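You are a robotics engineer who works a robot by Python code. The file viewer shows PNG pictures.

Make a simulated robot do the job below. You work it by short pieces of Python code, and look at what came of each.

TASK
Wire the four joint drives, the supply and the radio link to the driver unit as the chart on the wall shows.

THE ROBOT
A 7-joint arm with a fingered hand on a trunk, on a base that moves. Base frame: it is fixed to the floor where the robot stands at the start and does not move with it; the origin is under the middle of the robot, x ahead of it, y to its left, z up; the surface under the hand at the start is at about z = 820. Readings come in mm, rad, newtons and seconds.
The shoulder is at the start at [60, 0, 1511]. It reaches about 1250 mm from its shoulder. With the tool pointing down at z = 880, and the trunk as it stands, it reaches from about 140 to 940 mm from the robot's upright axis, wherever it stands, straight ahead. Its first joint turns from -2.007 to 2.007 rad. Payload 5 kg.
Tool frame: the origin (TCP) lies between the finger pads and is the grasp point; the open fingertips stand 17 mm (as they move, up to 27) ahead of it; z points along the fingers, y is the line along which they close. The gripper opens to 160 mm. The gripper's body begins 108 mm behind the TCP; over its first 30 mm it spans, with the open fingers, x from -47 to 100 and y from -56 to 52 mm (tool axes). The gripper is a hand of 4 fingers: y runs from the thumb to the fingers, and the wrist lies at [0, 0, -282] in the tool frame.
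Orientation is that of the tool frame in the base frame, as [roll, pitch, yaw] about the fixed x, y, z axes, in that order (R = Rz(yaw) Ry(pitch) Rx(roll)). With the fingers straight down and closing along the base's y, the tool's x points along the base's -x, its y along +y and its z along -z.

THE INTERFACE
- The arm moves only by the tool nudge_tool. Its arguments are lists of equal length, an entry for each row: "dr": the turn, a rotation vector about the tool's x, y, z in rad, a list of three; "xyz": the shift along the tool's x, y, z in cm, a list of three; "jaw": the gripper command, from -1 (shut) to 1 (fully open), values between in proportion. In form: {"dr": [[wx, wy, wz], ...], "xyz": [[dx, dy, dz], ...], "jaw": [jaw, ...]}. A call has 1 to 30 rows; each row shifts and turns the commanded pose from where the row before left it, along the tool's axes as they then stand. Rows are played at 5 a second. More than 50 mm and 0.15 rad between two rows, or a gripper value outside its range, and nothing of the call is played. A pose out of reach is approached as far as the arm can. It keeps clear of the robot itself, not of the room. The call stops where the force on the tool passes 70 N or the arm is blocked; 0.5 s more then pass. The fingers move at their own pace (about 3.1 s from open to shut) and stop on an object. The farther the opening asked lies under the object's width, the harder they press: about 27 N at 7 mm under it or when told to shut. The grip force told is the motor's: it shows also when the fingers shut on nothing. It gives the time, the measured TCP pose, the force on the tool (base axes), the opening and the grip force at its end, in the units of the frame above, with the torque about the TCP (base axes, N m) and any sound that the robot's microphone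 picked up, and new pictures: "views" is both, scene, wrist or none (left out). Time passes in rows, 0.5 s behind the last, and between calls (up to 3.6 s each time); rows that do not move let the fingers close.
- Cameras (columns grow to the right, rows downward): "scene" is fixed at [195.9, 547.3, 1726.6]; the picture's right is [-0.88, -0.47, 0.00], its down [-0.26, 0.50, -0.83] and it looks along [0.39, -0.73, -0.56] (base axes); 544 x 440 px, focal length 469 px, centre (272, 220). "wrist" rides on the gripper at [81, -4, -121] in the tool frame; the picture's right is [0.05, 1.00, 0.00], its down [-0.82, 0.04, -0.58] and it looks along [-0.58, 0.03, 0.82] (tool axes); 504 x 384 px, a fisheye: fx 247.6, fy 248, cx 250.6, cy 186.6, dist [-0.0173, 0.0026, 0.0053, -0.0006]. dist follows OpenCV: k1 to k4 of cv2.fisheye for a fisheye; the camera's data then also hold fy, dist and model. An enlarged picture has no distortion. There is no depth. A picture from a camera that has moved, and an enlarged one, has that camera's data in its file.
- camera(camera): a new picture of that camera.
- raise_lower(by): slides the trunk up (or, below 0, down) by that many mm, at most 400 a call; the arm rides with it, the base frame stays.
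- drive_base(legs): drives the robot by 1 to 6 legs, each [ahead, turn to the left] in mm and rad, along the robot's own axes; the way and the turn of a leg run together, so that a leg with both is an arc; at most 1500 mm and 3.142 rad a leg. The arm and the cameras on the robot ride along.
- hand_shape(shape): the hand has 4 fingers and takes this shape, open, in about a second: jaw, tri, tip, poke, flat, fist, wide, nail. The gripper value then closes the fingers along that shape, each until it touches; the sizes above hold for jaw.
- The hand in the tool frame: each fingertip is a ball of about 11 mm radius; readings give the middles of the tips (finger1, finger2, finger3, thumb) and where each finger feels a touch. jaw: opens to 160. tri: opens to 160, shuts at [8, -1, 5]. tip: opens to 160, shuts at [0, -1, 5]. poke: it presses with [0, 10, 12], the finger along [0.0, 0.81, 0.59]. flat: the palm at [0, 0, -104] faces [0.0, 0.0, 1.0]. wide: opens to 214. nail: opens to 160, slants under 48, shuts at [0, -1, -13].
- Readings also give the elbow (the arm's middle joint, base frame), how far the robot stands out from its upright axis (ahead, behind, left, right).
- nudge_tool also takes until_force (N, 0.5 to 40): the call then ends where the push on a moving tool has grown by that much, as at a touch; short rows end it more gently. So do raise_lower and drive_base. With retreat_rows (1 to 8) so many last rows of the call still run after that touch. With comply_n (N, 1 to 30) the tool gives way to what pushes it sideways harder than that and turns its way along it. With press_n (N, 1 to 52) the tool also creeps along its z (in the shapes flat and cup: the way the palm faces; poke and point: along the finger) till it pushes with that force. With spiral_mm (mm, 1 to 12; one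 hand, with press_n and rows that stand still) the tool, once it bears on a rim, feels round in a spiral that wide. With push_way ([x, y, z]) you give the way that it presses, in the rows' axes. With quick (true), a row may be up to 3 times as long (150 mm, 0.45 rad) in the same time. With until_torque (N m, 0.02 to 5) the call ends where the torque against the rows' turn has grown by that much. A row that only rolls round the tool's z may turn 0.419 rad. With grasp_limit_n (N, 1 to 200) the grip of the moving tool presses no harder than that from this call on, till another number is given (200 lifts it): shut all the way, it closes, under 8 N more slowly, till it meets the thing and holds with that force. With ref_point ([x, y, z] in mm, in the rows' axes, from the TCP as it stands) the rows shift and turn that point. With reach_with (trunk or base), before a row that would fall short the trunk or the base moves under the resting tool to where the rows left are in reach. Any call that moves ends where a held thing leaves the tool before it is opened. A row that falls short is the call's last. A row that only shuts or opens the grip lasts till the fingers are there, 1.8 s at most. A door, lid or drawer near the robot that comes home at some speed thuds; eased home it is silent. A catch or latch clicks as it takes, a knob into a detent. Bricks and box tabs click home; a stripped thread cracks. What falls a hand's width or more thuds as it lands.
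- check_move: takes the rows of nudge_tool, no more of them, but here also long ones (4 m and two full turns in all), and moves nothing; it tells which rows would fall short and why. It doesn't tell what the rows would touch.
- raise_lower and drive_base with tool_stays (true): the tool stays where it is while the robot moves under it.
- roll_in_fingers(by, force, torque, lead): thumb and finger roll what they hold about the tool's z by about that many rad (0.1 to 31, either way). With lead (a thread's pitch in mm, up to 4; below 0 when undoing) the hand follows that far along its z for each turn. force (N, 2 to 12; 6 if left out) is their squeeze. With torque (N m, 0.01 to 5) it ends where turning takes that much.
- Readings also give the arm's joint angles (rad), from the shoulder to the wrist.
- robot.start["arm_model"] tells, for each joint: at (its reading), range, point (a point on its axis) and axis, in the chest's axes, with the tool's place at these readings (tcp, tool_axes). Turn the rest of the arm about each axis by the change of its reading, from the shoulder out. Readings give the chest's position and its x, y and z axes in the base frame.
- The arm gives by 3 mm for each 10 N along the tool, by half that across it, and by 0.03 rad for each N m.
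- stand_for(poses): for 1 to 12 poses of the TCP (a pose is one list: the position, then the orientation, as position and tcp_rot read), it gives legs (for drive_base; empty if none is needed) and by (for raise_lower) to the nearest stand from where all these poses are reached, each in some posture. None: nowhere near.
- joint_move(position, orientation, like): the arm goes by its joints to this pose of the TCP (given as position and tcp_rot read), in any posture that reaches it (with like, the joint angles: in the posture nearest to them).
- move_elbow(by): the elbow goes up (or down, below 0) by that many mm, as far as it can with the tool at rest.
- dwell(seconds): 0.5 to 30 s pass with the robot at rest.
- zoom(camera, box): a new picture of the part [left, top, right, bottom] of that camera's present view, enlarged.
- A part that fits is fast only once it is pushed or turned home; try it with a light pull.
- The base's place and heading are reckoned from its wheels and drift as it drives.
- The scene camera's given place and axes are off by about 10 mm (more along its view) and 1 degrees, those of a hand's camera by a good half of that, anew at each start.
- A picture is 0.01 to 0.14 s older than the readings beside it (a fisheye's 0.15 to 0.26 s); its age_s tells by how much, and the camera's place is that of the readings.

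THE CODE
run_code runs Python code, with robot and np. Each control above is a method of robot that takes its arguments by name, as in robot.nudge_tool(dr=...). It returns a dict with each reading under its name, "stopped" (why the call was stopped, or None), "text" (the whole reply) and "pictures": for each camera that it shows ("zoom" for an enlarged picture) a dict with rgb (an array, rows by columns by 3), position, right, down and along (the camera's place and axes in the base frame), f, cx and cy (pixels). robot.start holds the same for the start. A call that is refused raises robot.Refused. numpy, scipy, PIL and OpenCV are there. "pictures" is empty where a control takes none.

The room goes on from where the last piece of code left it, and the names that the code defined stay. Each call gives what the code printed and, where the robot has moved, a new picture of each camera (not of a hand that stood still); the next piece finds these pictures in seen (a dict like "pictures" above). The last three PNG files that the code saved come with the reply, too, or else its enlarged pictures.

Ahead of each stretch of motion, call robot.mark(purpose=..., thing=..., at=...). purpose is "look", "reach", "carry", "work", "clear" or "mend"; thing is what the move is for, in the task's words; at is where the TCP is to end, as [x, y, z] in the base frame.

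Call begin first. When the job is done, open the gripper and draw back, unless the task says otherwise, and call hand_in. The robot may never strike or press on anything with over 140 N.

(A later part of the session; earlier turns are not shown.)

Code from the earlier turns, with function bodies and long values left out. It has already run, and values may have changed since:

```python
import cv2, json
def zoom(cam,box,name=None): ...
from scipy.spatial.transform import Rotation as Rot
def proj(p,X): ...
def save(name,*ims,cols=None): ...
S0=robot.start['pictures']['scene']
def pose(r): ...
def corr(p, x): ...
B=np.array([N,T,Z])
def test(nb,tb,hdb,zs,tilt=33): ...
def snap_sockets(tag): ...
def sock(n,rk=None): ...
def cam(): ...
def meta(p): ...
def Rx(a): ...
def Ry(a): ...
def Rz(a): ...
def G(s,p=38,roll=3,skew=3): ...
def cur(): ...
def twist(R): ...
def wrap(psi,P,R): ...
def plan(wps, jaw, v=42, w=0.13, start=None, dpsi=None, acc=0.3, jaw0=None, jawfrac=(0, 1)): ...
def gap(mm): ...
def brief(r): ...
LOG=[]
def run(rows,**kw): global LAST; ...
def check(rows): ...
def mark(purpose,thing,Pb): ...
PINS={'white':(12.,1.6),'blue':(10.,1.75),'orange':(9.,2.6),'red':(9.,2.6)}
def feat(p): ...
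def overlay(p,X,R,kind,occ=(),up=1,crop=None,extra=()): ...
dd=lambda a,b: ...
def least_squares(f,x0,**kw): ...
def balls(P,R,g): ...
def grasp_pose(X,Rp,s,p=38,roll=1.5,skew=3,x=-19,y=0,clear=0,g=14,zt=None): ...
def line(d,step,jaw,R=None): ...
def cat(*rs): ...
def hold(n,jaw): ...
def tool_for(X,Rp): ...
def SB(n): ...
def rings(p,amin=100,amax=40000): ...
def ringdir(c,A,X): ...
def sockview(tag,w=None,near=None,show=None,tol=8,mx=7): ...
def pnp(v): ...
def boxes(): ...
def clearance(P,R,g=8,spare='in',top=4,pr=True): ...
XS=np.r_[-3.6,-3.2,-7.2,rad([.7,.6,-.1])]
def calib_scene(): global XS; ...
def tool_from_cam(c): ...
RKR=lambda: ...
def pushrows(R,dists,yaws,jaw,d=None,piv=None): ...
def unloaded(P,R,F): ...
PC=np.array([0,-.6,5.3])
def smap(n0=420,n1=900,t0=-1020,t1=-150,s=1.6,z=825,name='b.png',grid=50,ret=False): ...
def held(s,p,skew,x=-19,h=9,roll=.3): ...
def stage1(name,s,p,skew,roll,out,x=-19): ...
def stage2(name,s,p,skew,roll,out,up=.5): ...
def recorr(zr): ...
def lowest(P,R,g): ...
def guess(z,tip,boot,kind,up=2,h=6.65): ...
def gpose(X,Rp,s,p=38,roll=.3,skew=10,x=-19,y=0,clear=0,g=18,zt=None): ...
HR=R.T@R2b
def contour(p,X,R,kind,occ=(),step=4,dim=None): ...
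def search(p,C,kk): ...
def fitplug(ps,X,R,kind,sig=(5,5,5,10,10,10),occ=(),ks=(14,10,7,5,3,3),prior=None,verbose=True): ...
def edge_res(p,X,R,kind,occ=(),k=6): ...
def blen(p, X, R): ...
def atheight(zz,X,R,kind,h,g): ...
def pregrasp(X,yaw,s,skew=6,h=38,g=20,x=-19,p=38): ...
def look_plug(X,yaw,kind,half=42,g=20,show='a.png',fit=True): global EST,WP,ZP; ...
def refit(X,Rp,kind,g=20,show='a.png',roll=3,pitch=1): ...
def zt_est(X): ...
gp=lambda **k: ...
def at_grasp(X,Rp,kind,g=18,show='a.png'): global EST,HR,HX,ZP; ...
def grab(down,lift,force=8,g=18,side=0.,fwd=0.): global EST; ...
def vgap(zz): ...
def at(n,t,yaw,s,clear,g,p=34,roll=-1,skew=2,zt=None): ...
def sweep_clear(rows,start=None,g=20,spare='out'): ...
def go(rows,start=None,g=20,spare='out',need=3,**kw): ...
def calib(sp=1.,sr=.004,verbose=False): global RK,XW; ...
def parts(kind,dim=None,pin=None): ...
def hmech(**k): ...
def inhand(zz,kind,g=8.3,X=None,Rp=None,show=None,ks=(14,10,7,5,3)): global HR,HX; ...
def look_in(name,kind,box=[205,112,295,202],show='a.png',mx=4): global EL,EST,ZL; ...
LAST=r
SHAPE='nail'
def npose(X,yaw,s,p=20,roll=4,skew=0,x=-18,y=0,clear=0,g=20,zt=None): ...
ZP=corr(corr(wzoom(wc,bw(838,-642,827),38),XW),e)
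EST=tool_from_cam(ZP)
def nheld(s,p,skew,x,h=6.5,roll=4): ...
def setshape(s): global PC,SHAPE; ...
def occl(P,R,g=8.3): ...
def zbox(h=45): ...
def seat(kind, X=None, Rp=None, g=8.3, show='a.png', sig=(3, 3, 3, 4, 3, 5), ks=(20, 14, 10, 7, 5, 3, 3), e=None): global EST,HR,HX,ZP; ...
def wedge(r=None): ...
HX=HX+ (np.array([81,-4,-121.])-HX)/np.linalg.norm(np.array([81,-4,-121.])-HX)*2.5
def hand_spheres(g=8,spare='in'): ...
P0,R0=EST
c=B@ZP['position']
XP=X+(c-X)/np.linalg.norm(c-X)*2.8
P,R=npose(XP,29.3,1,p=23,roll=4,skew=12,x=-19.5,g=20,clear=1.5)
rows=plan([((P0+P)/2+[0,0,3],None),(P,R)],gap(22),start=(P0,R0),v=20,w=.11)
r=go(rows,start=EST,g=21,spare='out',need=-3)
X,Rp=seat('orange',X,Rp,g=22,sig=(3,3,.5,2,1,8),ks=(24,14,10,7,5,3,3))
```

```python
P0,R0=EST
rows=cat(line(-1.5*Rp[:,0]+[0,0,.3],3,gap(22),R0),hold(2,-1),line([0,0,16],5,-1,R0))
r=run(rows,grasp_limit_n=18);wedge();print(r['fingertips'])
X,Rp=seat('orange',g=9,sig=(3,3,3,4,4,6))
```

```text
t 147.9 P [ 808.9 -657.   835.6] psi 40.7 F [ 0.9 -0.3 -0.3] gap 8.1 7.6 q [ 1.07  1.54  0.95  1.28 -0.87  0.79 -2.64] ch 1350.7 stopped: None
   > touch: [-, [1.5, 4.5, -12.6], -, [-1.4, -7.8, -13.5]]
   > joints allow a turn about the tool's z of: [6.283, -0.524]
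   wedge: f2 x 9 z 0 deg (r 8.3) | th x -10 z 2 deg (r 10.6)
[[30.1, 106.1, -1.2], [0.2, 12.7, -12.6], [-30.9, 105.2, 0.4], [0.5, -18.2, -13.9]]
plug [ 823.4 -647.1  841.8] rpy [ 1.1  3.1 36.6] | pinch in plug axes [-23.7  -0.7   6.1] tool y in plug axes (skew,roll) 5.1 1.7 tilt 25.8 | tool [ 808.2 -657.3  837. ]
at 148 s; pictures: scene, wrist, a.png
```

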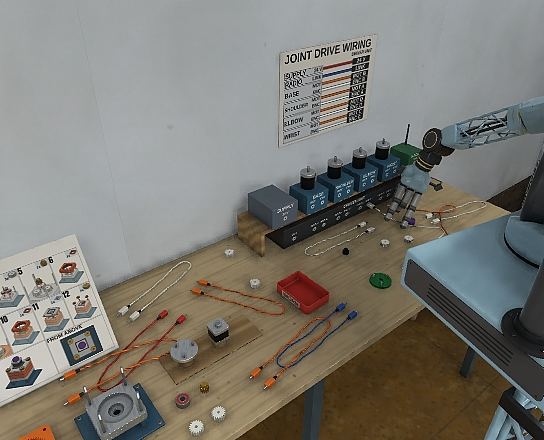

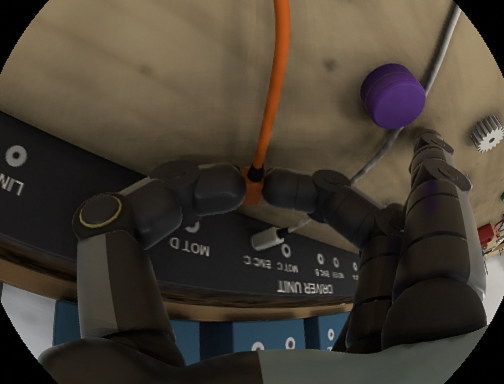

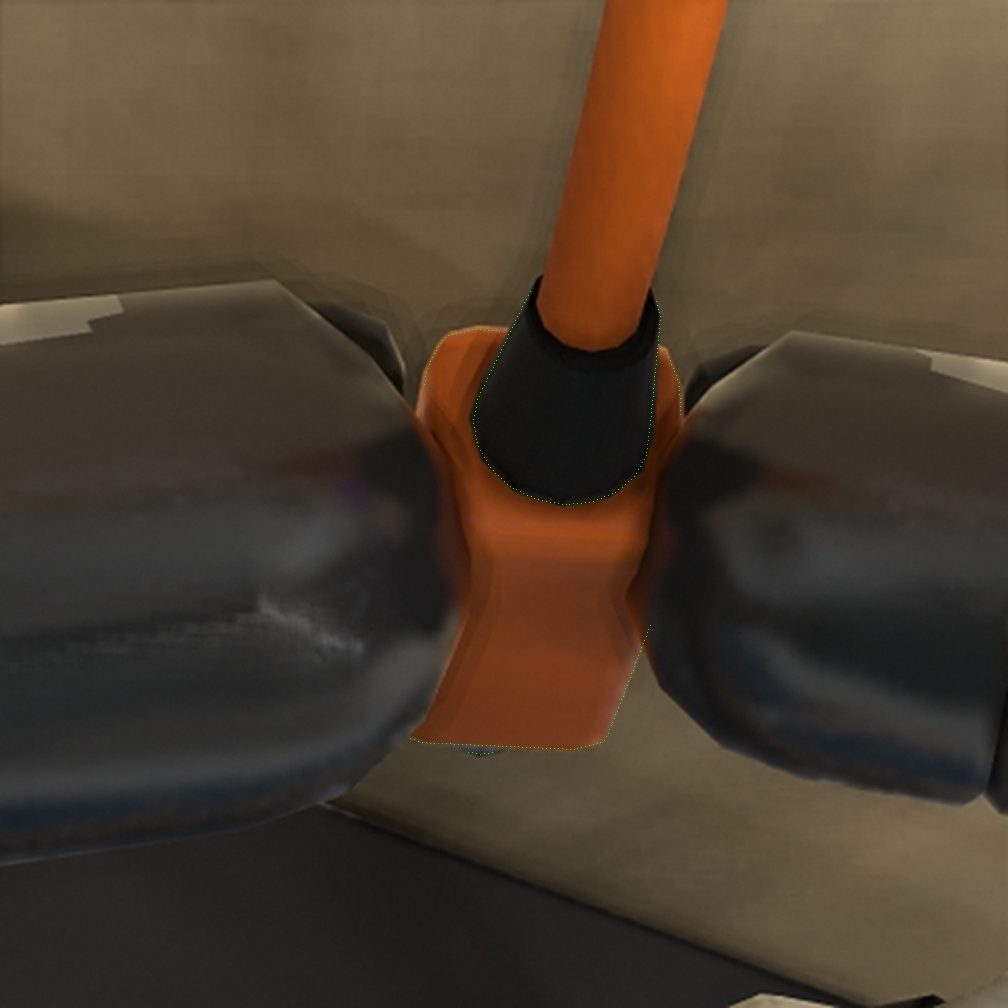

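```python
CAMT=np.array([81,-4,-121.])
def debias(d=2.5):
    global HX
    HX=HX+(CAMT-HX)/np.linalg.norm(CAMT-HX)*d
debias(2.0);print(HR.T@(PC-HX))
Rt=RKR()@Rz(2)@Rx(11);Xt=SB('lDM')-Rt[:,0]*9.5+[-10,0,0]
Pt,Rtool=tool_for(Xt,Rt);clearance(Pt,Rtool,9)
P0,R0=EST
mark('carry','orange cable plug to MOT D',Pt)
rows=plan([((P0+Pt)/2+[-4,0,3],None),(Pt,Rtool)],-1,start=(P0,R0),v=20,w=.08)
r=go(rows,start=EST,g=9,spare='in',need=-2);wedge();print(r['fingertips'])
v=sockview('lDM',near='lDM',mx=4);EL=pnp(v)
X,Rp=seat('orange',g=9,sig=(3,3,3,4,4,6),e=EL)
print('tip-socket',X+9.5*Rp[:,0]-SB('lDM'))
```

```text
[-21.9  -0.5   5.3]
   clear: sparenail/driver 8.4, spare/driver 8.9, sparenail/table 10.4, spare/table 12.2
path clearance [-5, -3, 0, 2, 4, 6, 8, 9, 10, 10, 8]
11 rows: every row is in reach
fingertips at the last pose, as now bent (base frame): [[498.0, -833.0, 848.0], [490.0, -932.0, 851.0], [547.0, -857.0, 874.0], [479.0, -961.0, 845.0]]
t 150.6 P [ 835.  -657.   836.7] psi 4.0 F [0.1 0.5 0.9] gap 7.6 7.6 q [ 1.07  1.5   0.87  1.35 -0.75  0.53 -2.1 ] ch 1347.7 stopped: None
   > touch: [-, [0.6, 6.2, -11.9], -, [0.0, -6.6, -12.6]]
   > joints allow a turn about the tool's z of: [6.283, -1.047]
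   wedge: f2 x 8 z 1 deg (r 7.7) | th x -2 z 6 deg (r 11.7)
[[30.0, 94.5, 5.1], [-0.5, 13.8, -12.0], [-30.4, 93.0, 4.5], [0.5, -18.2, -13.9]]
pnp ['lDM'] cost 0.6 shift [-0.4  0.2 -1. ] turn [0.12 0.01 0.  ]
plug [ 853.4 -659.1  841.1] rpy [10.4  0.   3.4] | pinch in plug axes [-24.   -0.8   6.9] tool y in plug axes (skew,roll) 3.7 2.2 tilt 26.2 | tool [ 835.2 -658.6  836.3]
tip-socket [-9.8  0.6 -3.3]
at 151 s; pictures: scene, wrist, a.png
```

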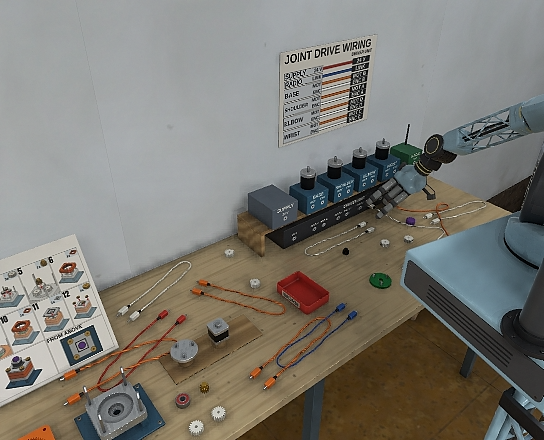

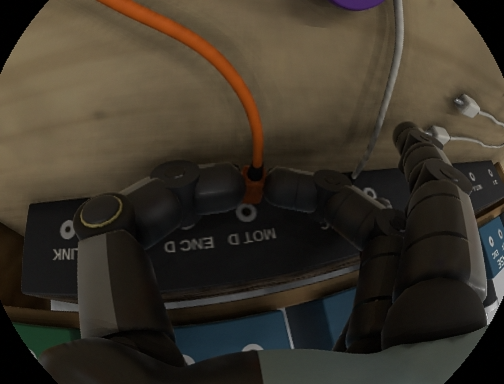

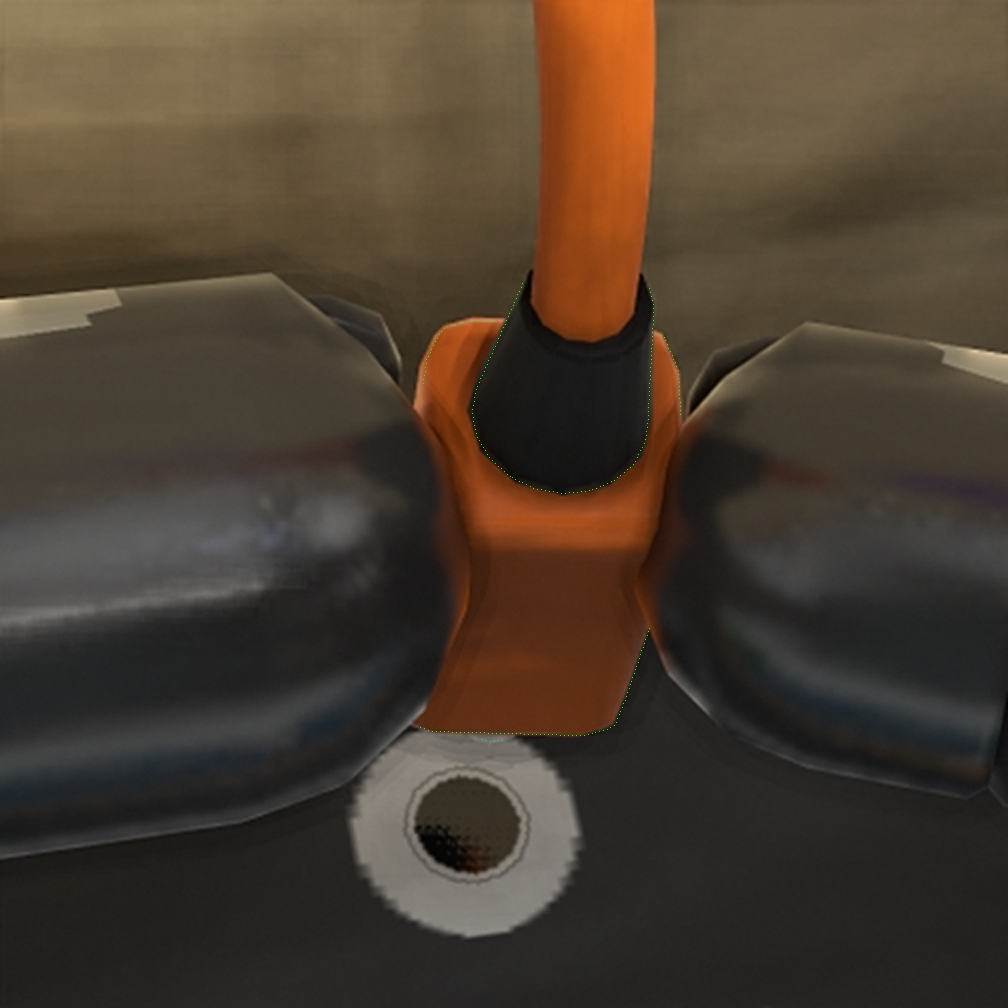

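```python
debias(2.7);P0,R0=EST
X=P0+R0@HX;Rp=R0@HR;tip=X+9.5*Rp[:,0];print('tip-socket',tip-SB('lDM'))
def steps(P,R,seq,jaw=-1):
    # seq: (shift of the pinch, turn about the pinch as a rotation matrix), bench axes
    rows=dict(dr=[],xyz=[],jaw=[])
    for d,T in seq:
        R2=R if T is None else T@R;P2=P+np.array(d,float)+R@PC-R2@PC
        rows['xyz'].append((R.T@(P2-P)/10).tolist());rows['dr'].append(Rot.from_matrix(R.T@R2).as_rotvec().tolist());rows['jaw'].append(jaw);P,R=P2,R2
    return rows,P,R
Rt=Rz(.7)@Rp;Pt,Rtool=tool_for(SB('lDM')+[-3,0,0]-9.5*Rt[:,0],Rt)
a=plan([(Pt+[-3,0,0],Rtool),(Pt,Rtool)],-1,start=(P0,R0),v=4,acc=.5)
b,P1,R1=steps(Pt,Rtool,[([1,0,0],None)]*5)
clearance(P1,R1,9)
mark('work','orange cable plug into MOT D',P1)
r=run(cat(a,b),until_force=2.5);wedge()
X,Rp=seat('orange',g=9,sig=(3,3,3,4,4,6),e=EL);debias(2.7);X=EST[0]+EST[1]@HX
print('tip-socket',X+9.5*Rp[:,0]-SB('lDM'))
```

```text
tip-socket [-12.2   0.   -2.2]
   clear: sparenail/driver -2.4, spare/driver -2.0, sparenail/table 10.8, spare/table 12.6
t 153.4 P [ 847.7 -657.5  838.8] psi 4.9 F [-0.9 -0.6  0. ] gap 7.3 15.4 q [ 1.05  1.51  0.89  1.31 -0.75  0.56 -2.12] ch 1347.7 stopped: stopped in row 8: the force on the tool changed by as much as was asked; the commanded pose now lies on the row's line, as far along as the tool got
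   > touch: [-, [0.3, 6.2, -13.0], [-38.8, 94.1, 8.1], [-0.9, -6.8, -13.1]]
   > joints allow a turn about the tool's z of: [6.283, -1.047]
   > stopped in row 8: the force on the tool changed by as much as was asked; the commanded pose now lies on the row's line, as far along as the tool got
   wedge: f2 x 3 z -4 deg (r 6.4) | th x -5 z 3 deg (r 10.1)
plug [ 864.  -658.1  843.7] rpy [ 9.4 -1.   5.1] | pinch in plug axes [-23.8  -1.1   6.6] tool y in plug axes (skew,roll) 2.6 3.3 tilt 25.6 | tool [ 846.  -658.4  838.2]
tip-socket [-1.7  1.3  0.6]
at 153 s; pictures: scene, wrist, a.png
```

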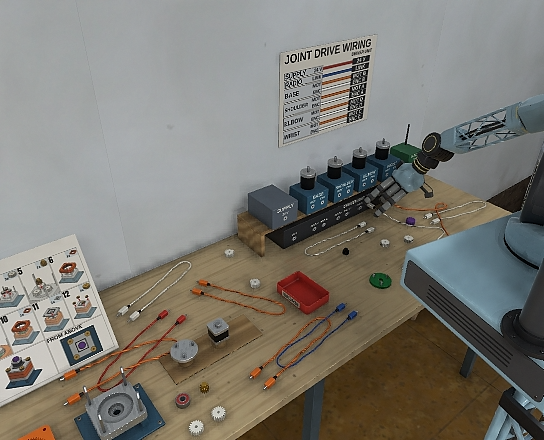

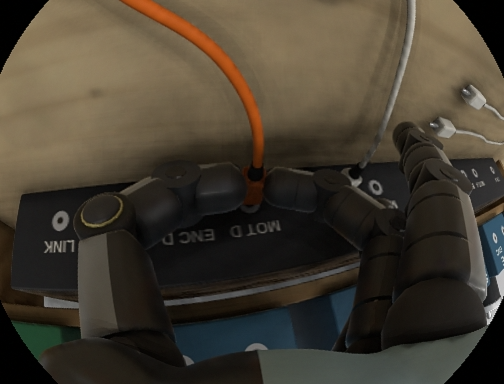

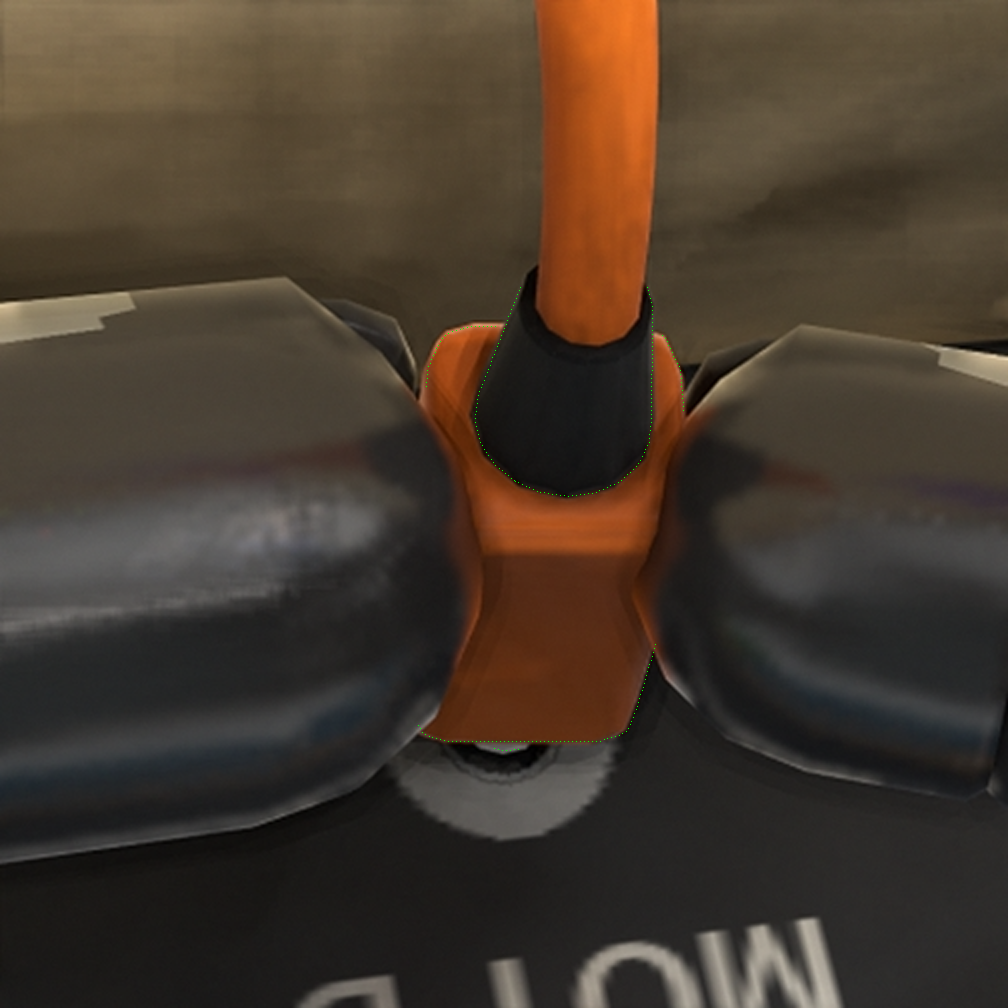

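```python
P0,R0=EST;Pc,Rc=cur()
print('contact n by cam/read',(P0+R0@np.array([-38.8,94.1,8.1])),(Pc+Rc@np.array([-38.8,94.1,8.1])),SB('lDM'))
tipT=HX+9.5*HR[:,0]
def about(Pw,T,P,R): return T@(P+R@PC-Pw)+Pw-(P+R@PC)
tipw=P0+R0@tipT
d=about(tipw,Rz(3.2),P0,R0)
a,P1,R1=steps(P0,R0,[(d/3+[0,0,.1],Rz(3.2/3))]*3+[([1,0,0],None)]*4)
clearance(P0,R0,9);clearance(P1,R1,9)
r=run(a,until_force=3);wedge()
X,Rp=seat('orange',g=9,sig=(3,3,3,4,4,6),e=EL);debias(2.7);X=EST[0]+EST[1]@HX
print('tip-socket',X+9.5*Rp[:,0]-SB('lDM'))
```

```text
contact n by cam/read [ 871.4 -564.4  869.2] [ 873.1 -563.6  869.8] [ 872.7 -659.1  844.3]
   clear: sparenail/driver 1.2, spare/driver 1.6, sparenail/table 10.7, spare/table 12.5
   clear: spare/driver 2.8, sparenail/driver 2.9, th/driver 10.1, sparenail/table 11.0
t 155.6 P [ 850.2 -659.   839.5] psi 7.5 F [-1.3 -0.4  0.1] gap 7.0 18.2 q [ 1.05  1.53  0.91  1.28 -0.74  0.6  -2.18] ch 1347.7 stopped: stopped in row 7: the force on the tool changed by as much as was asked; the commanded pose now lies on the row's line, as far along as the tool got
   > touch: [-, [0.1, 5.8, -13.5], -, [-0.9, -8.6, -13.4]]
   > joints allow a turn about the tool's z of: [6.283, -1.047]
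   > stopped in row 7: the force on the tool changed by as much as was asked; the commanded pose now lies on the row's line, as far along as the tool got
   wedge: f2 x 1 z -8 deg (r 6.9) | th x -6 z 2 deg (r 8.3)
plug [ 866.2 -659.7  841.7] rpy [8.9 0.3 8.1] | pinch in plug axes [-23.8  -0.9   6.5] tool y in plug axes (skew,roll) 2.6 3.8 tilt 27.0 | tool [ 848.3 -660.6  836.8]
tip-socket [ 0.5  0.  -1.6]
at 156 s; pictures: scene, wrist, a.png
```

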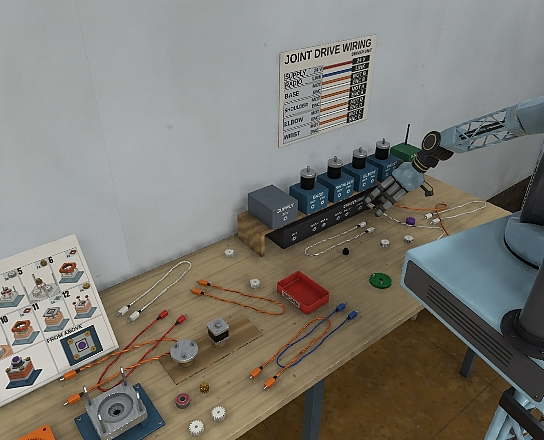

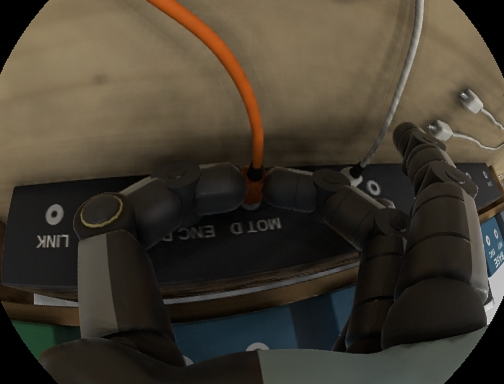

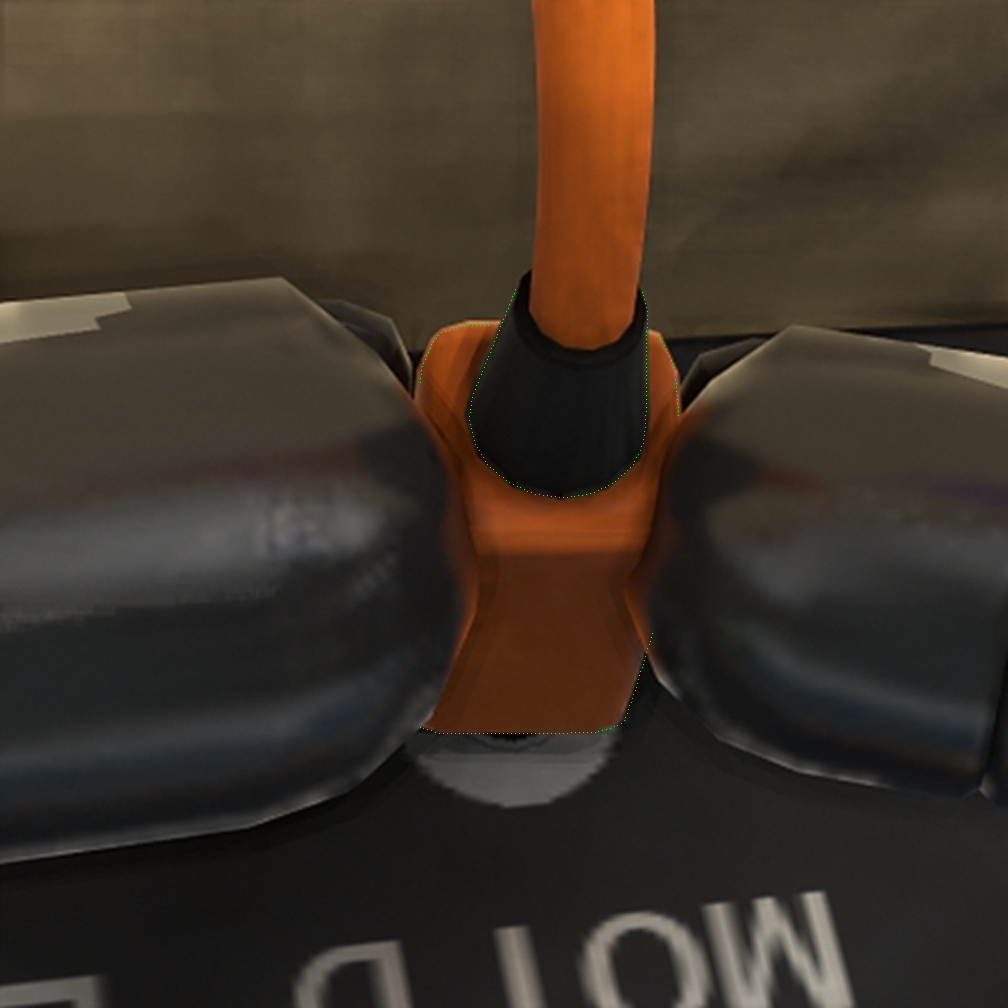

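```python
def relook(name,kind,g=9,deb=2.7,mx=5,show='a.png'):
    global EL
    v=sockview(name,near=name,mx=mx);EL=pnp(v)
    X,Rp=seat(kind,g=g,sig=(3,3,3,4,4,6),e=EL,show=show);debias(deb);X=EST[0]+EST[1]@HX
    print('tip-socket',X+PINS[kind][0]*Rp[:,0]-SB(name),'face gap %.1f'%((SB(name)-X)@RKR()[:,0]));return X,Rp
X,Rp=relook('lDM','orange',show=None)
P0,R0=EST
a,P1,R1=steps(P0,R0,[([.55,1.05,0],Rz(.6))]*4)
clearance(P0,R0,9);clearance(P1,R1,9)
r=run(cat(a,hold(2,-1)),until_force=9);wedge()
X,Rp=relook('lDM','orange')
```

```text
pnp ['lCM'] cost 0.2 shift [0.2 0.  0.6] turn [-0.07  0.02  0.04]
plug [ 867.1 -659.9  843.8] rpy [8.8 0.1 8. ] | pinch in plug axes [-23.8  -0.9   6.5] tool y in plug axes (skew,roll) 2.6 3.9 tilt 27.0 | tool [ 849.3 -660.8  838.7]
tip-socket [ 1.4 -0.2  0.5] face gap 8.0
   clear: sparenail/driver 2.7, spare/driver 2.7, sparenail/table 11.1, th/driver 11.4
   clear: spare/driver 4.6, sparenail/driver 5.0, th/driver 7.6, box/drv-180 10.4
t 156.9 P [ 849.1 -659.9  838.6] psi 9.5 F [-3.2 -6.6 -0.3] gap 7.1 17.6 q [ 1.05  1.54  0.93  1.25 -0.74  0.65 -2.22] ch 1347.7 stopped: None
   > mean force: [-6.29, -3.95, -0.01]
   > touch: [-, [1.0, 4.7, -12.6], -, [-3.8, -8.2, -9.2]]
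   > joints allow a turn about the tool's z of: [6.283, -0.873]
   wedge: f2 x 7 z -1 deg (r 8.0) | th x -18 z 25 deg (r 11.5)
pnp [] cost 0.0 shift [0. 0. 0.] turn [0. 0. 0.]
plug [ 868.  -659.4  845.1] rpy [ 9.5 -0.2  7.5] | pinch in plug axes [-23.2  -0.6   6.3] tool y in plug axes (skew,roll) 5.0 3.6 tilt 25.6 | tool [ 850.4 -659.4  839.8]
tip-socket [2.4 0.2 1.9] face gap 7.0
at 157 s; pictures: scene, wrist, a.png
```

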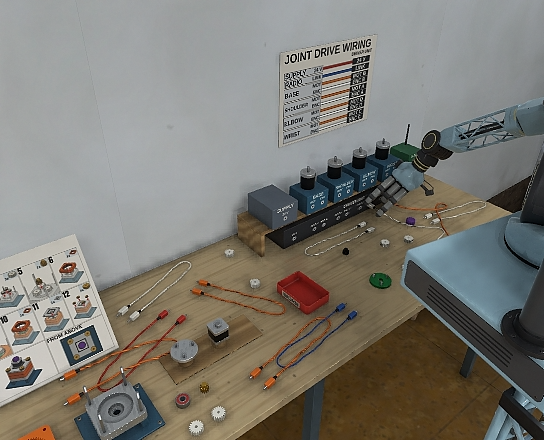

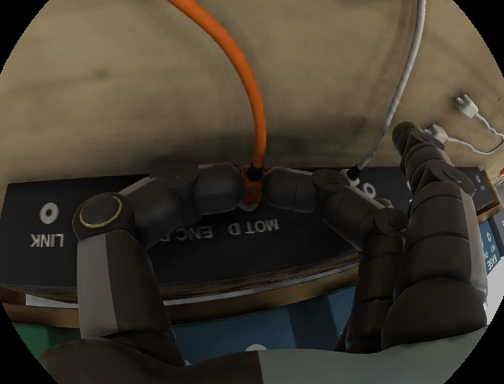

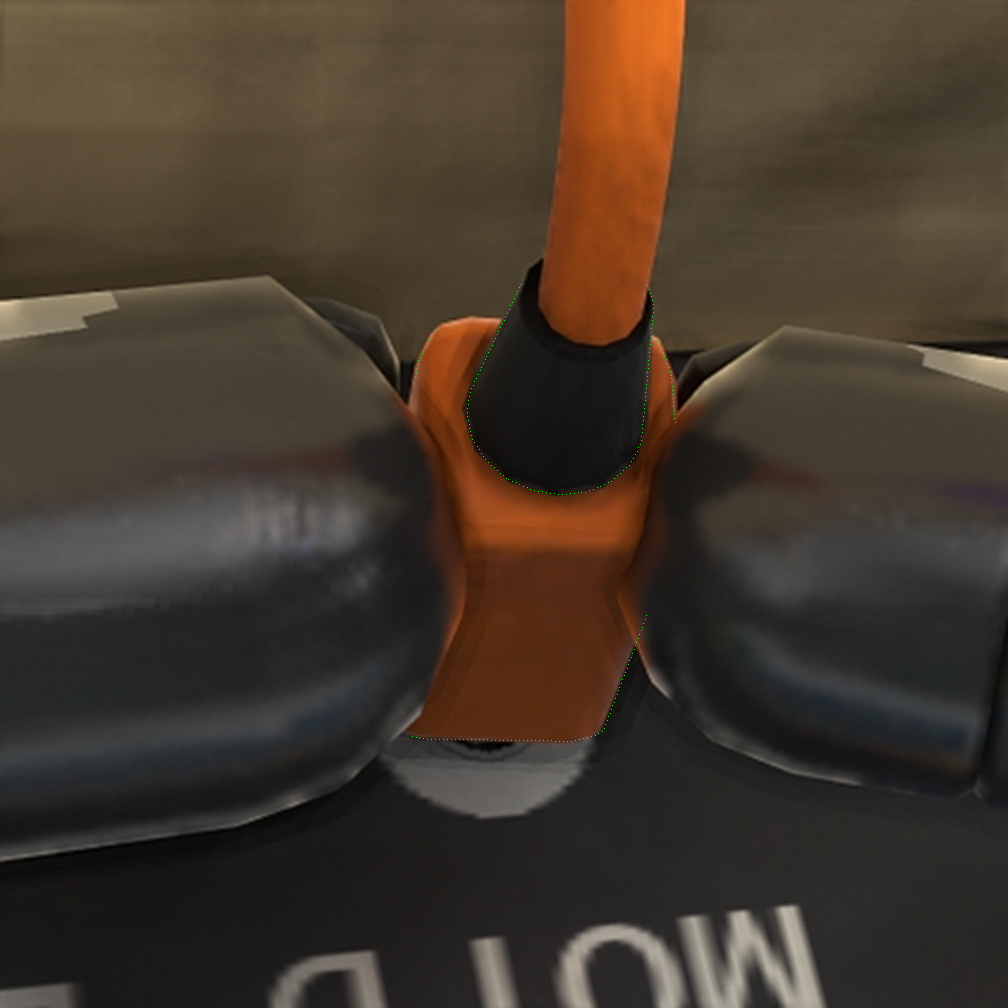

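```python
P0,R0=EST
a,P1,R1=steps(P0,R0,[([-.1,.9,0],None)]*3)
r=run(cat(a,hold(3,-1)),grasp_limit_n=13);wedge();print(r['ft_torque'])
X,Rp=relook('lDM','orange')
```

```text
t 158.2 P [ 850.4 -657.1  838.9] psi 9.4 F [-4.9 -8.9  0.1] gap 7.7 13.0 q [ 1.05  1.54  0.92  1.26 -0.74  0.64 -2.21] ch 1347.7 stopped: None
   > mean force: [-8.14, -6.15, -0.03]
   > touch: [-, [1.0, 4.9, -13.2], -, [-6.2, -8.6, -6.9]]
   > joints allow a turn about the tool's z of: [6.283, -0.873]
   wedge: f2 x 7 z -5 deg (r 7.8) | th x -31 z 36 deg (r 13.1)
[0.05, -0.04, -0.27]
pnp [] cost 0.0 shift [0. 0. 0.] turn [0. 0. 0.]
plug [ 867.9 -657.4  844.6] rpy [10.9 -0.5  4.4] | pinch in plug axes [-23.2  -0.2   6.6] tool y in plug axes (skew,roll) 7.9 2.2 tilt 24.4 | tool [ 850.  -656.2  839.4]
tip-socket [2.3 1.7 1.4] face gap 7.2
at 158 s; pictures: scene, wrist, a.png
```

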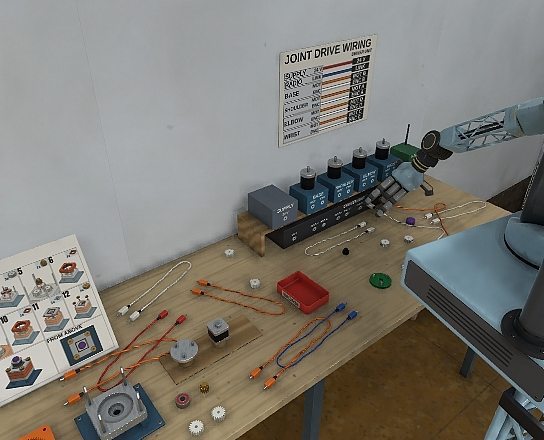

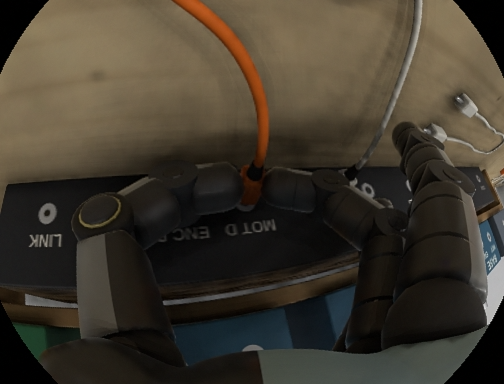

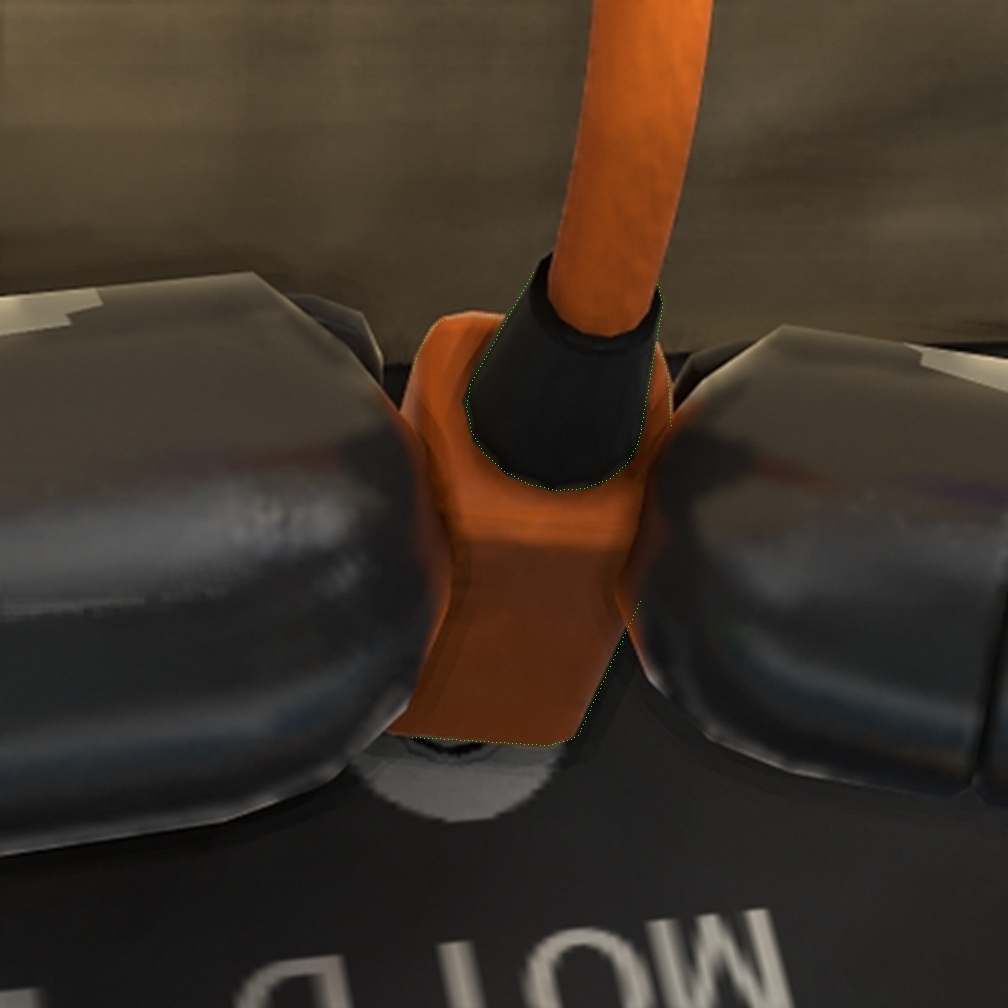

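```python
P0,R0=EST
a,P1,R1=steps(P0,R0,[([.1,-1.1,0],None)]*3)
r=run(cat(a,hold(2,-1)),grasp_limit_n=22);wedge()
a,P2,R2=steps(P1,R1,[([.9,0,0],None)]*7)
r=run(a,until_force=8);wedge();print(r['ft_torque'])
X,Rp=relook('lDM','orange')
```

```text
t 159.3 P [ 849.7 -658.   838.8] psi 9.7 F [-3.9 -5.8 -1.3] gap 7.1 22.6 q [ 1.05  1.54  0.93  1.25 -0.74  0.65 -2.22] ch 1347.7 stopped: None
   > mean force: [-5.65, -3.3, -0.23]
   > touch: [-, [0.1, 5.4, -12.7], -, [-3.3, -9.6, -8.6]]
   > joints allow a turn about the tool's z of: [6.283, -0.873]
   wedge: f2 x -2 z 3 deg (r 6.1) | th x -18 z 31 deg (r 10.4)
t 161.1 P [ 850.8 -659.5  839.5] psi 9.3 F [-4.  -2.8  0.2] gap 7.4 21.9 q [ 1.05  1.55  0.93  1.25 -0.74  0.65 -2.22] ch 1347.7 stopped: stopped in row 6: the force on the tool changed by as much as was asked; the commanded pose now lies on the row's line, as far along as the tool got
   > touch: [-, [0.8, 5.4, -12.2], -, [-2.3, -7.3, -11.7]]
   > joints allow a turn about the tool's z of: [6.283, -0.873]
   > stopped in row 6: the force on the tool changed by as much as was asked; the commanded pose now lies on the row's line, as far along as the tool got
   wedge: f2 x 7 z 8 deg (r 6.5) | th x -12 z 18 deg (r 11.2)
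[-0.02, -0.03, -0.06]
pnp ['lCM'] cost 0.4 shift [-0.5  0.2 -0.7] turn [ 0.11  0.02 -0.06]
plug [ 867.3 -660.   844.5] rpy [10.1  1.5  9.3] | pinch in plug axes [-21.6  -0.    5.3] tool y in plug axes (skew,roll) 3.7 2.8 tilt 27.7 | tool [ 851.5 -659.9  838.9]
tip-socket [ 1.6 -0.1  1. ] face gap 7.8
at 161 s; pictures: scene, wrist, a.png
```

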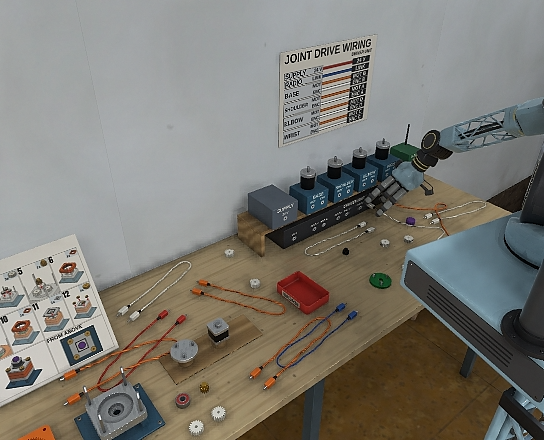

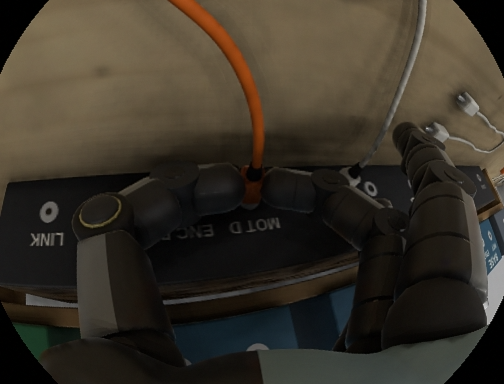

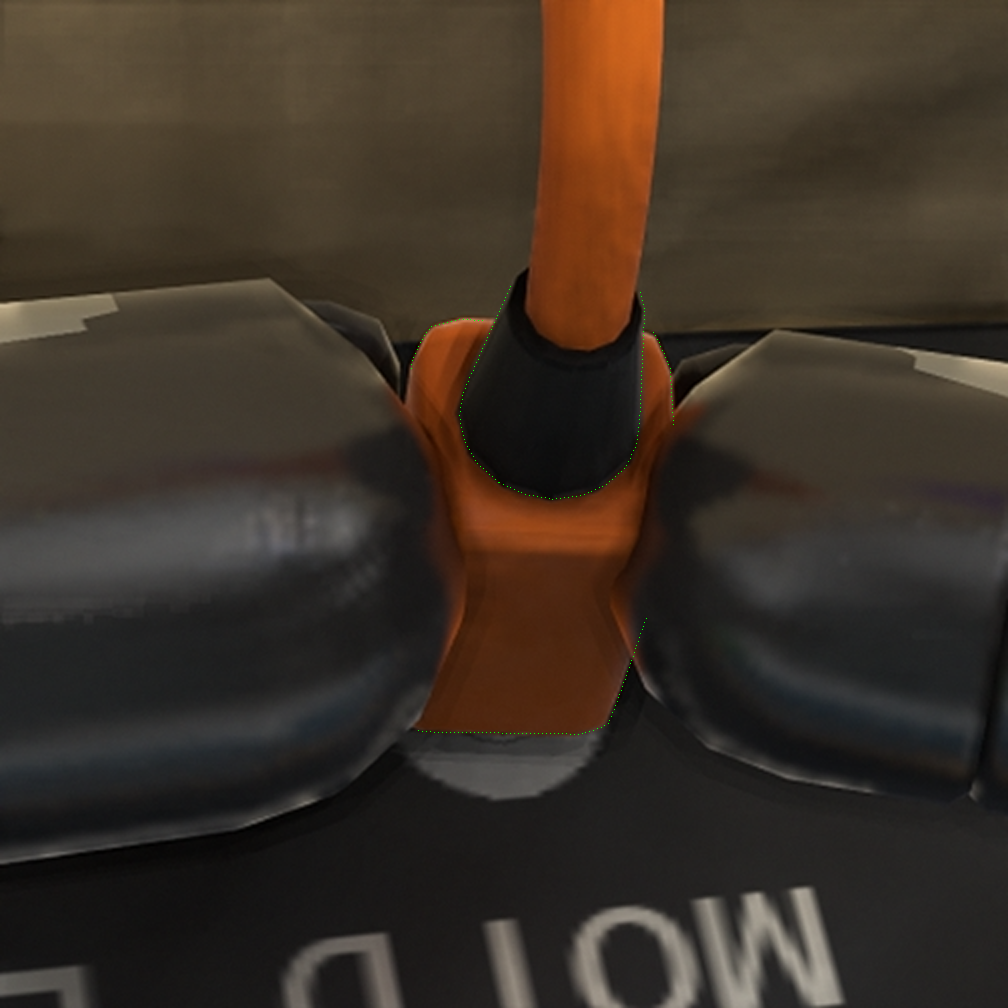

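```python
P0,R0=EST
a,P2,R2=steps(P0,R0,[([.45,.9,-.1],None)]*5+[([.6,0,0],None)]*2)
r=run(cat(a,hold(2,-1)),grasp_limit_n=16);wedge();print(r['ft_torque'])
X,Rp=relook('lDM','orange')
```

```text
t 163.2 P [ 851.  -657.6  839.6] psi 9.3 F [-9.8 -6.4  0.6] gap 7.4 16.0 q [ 1.04  1.54  0.92  1.25 -0.74  0.64 -2.21] ch 1347.7 stopped: None
   > mean force: [-10.72, -2.02, -0.3]
   > touch: [-, [1.0, 4.9, -13.0], -, [-3.3, -9.3, -10.4]]
   > joints allow a turn about the tool's z of: [6.283, -0.873]
   wedge: f2 x 14 z -3 deg (r 7.4) | th x -21 z 29 deg (r 10.2)
[0.02, -0.09, -0.15]
pnp ['lCM'] cost 0.3 shift [-0.1 -0.2 -0.7] turn [ 0.09 -0.04 -0.05]
plug [ 866.3 -660.2  844.7] rpy [10.   1.   7.5] | pinch in plug axes [-20.9   0.1   5.1] tool y in plug axes (skew,roll) 4.9 3.0 tilt 26.8 | tool [ 851.  -659.3  838.7]
tip-socket [ 0.7 -0.6  1.3] face gap 8.7
at 163 s; pictures: scene, wrist, a.png
```

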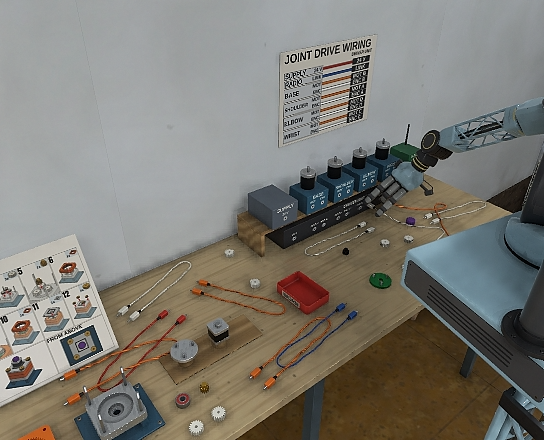

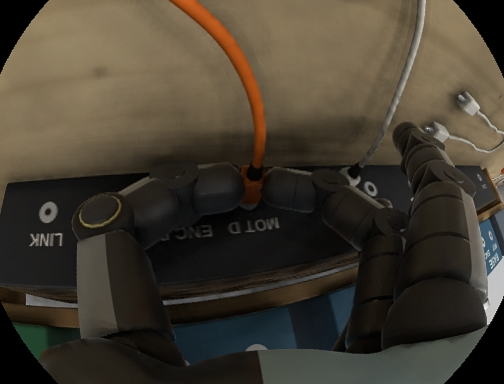

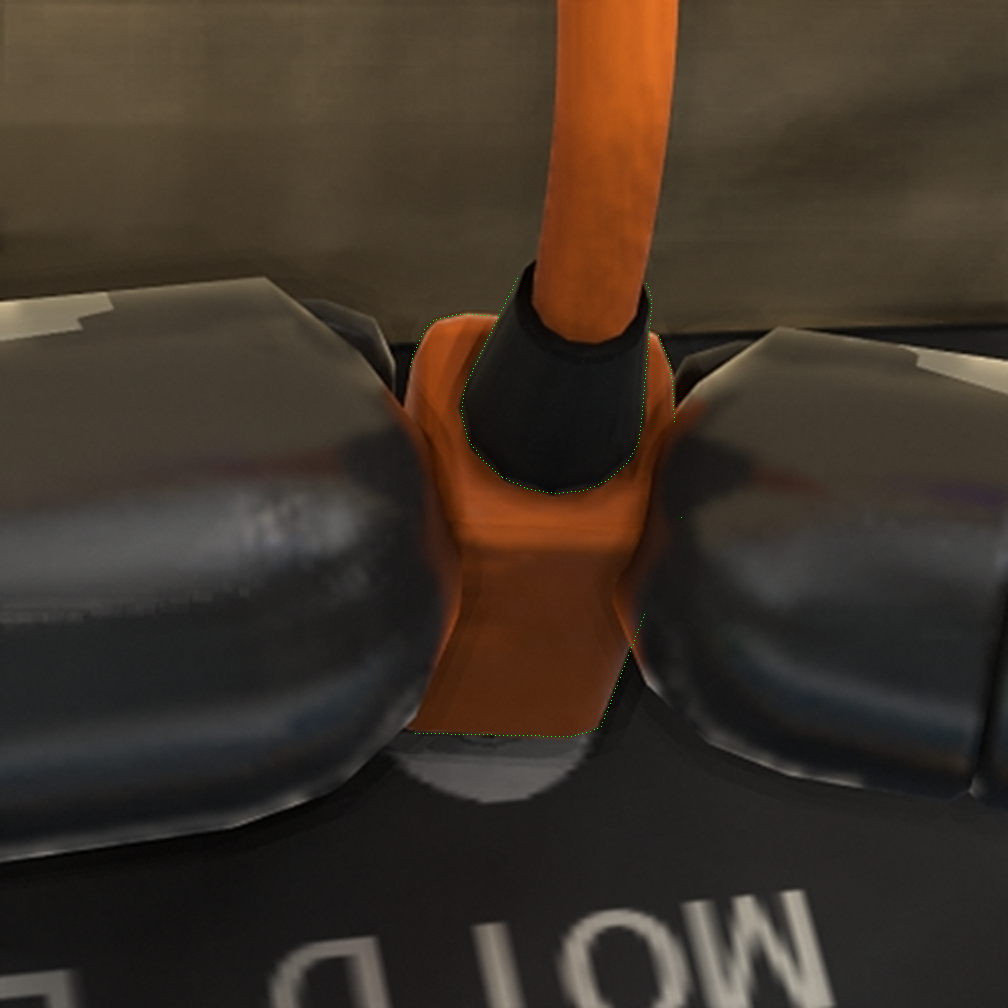

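```python
c=corr(S0,XS);uv=proj(c,sock('lDM'));print(uv)
z=zoom('scene',[int(uv[0]-28),int(uv[1]-24),int(uv[0]+32),int(uv[1]+24)])
z2=zoom('wrist',[225,170,285,230])
save('a.png',cv2.resize(z['rgb'],None,fx=1.8,fy=1.8),cv2.resize(z2['rgb'],None,fx=1.8,fy=1.8))
for l in LOG[5:24]:
    P,R=pose(l);print(l['t'],np.round(B@P,1),np.round(B@np.array(l['force']),1),l['finger_force'],l.get('sound'),(l['stopped'] or '')[:30])
```

```text
[380.7 198.3]
42.0 [ 614.2 -454.8  910. ] [-0.5  0.4 -0.1] 12.2 None 
45.3 [ 802.1 -588.2  865.4] [-0.7  0.5 -0.3] 8.2 None 
46.7 [ 806.9 -589.5  858.5] [ 0.8 -0.1  0. ] 11.9 None 
48.2 [ 832.6 -587.   855.9] [ 0.2 -0.  -0.2] 11.5 None 
50.8 [ 841.2 -587.6  856.7] [-0.4 -0.4  0.1] 11.5 None stopped in row 11: the force o
53.4 [ 850.6 -585.6  857.5] [-10.3   1.3   4.8] 12.0 None 
56.4 [ 832.6 -590.4  851.4] [-0.1  0.3 -0.6] 0.0 None 
58.5 [ 830.6 -589.8  851.2] [-0.4  0.7 -0.5] 7.7 None 
60.8 [ 835.3 -589.5  852.8] [-12.6   1.    0. ] 18.1 None 
62.2 [ 834.7 -589.5  852.1] [1.1 0.3 0.6] 8.6 None 
63.4 [ 834.  -589.3  851.7] [ 5.4 -0.5  0.3] 18.1 None 
66.5 [ 822.3 -589.3  896.3] [1.3 0.3 0.9] 0.0 None 
70.9 [ 568.9 -728.1  872.6] [-0.5  0.1 -0.4] 0.1 None 
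74.2 [ 562.1 -709.2  842.6] [0.1 0.3 0.7] 0.1 None 
75.6 [ 556.4 -705.7  839.8] [-0.6  0.5  3. ] 0.2 None 
78.6 [ 569.5 -717.3  910.7] [ 0.  -0.5 -0.2] 9.0 None 
81.6 [ 654.9 -719.4  984.1] [-0.1 -0.4 -0.1] 8.8 None stopped in row 13: the held th
84.2 [ 625.9 -660.8  878.4] [-0.1  0.5  0.6] 0.1 None 
87.6 [ 624.4 -658.3  840.6] [ 0.1 -1.   0.5] 0.0 None
at 163 s; pictures: a.png
```

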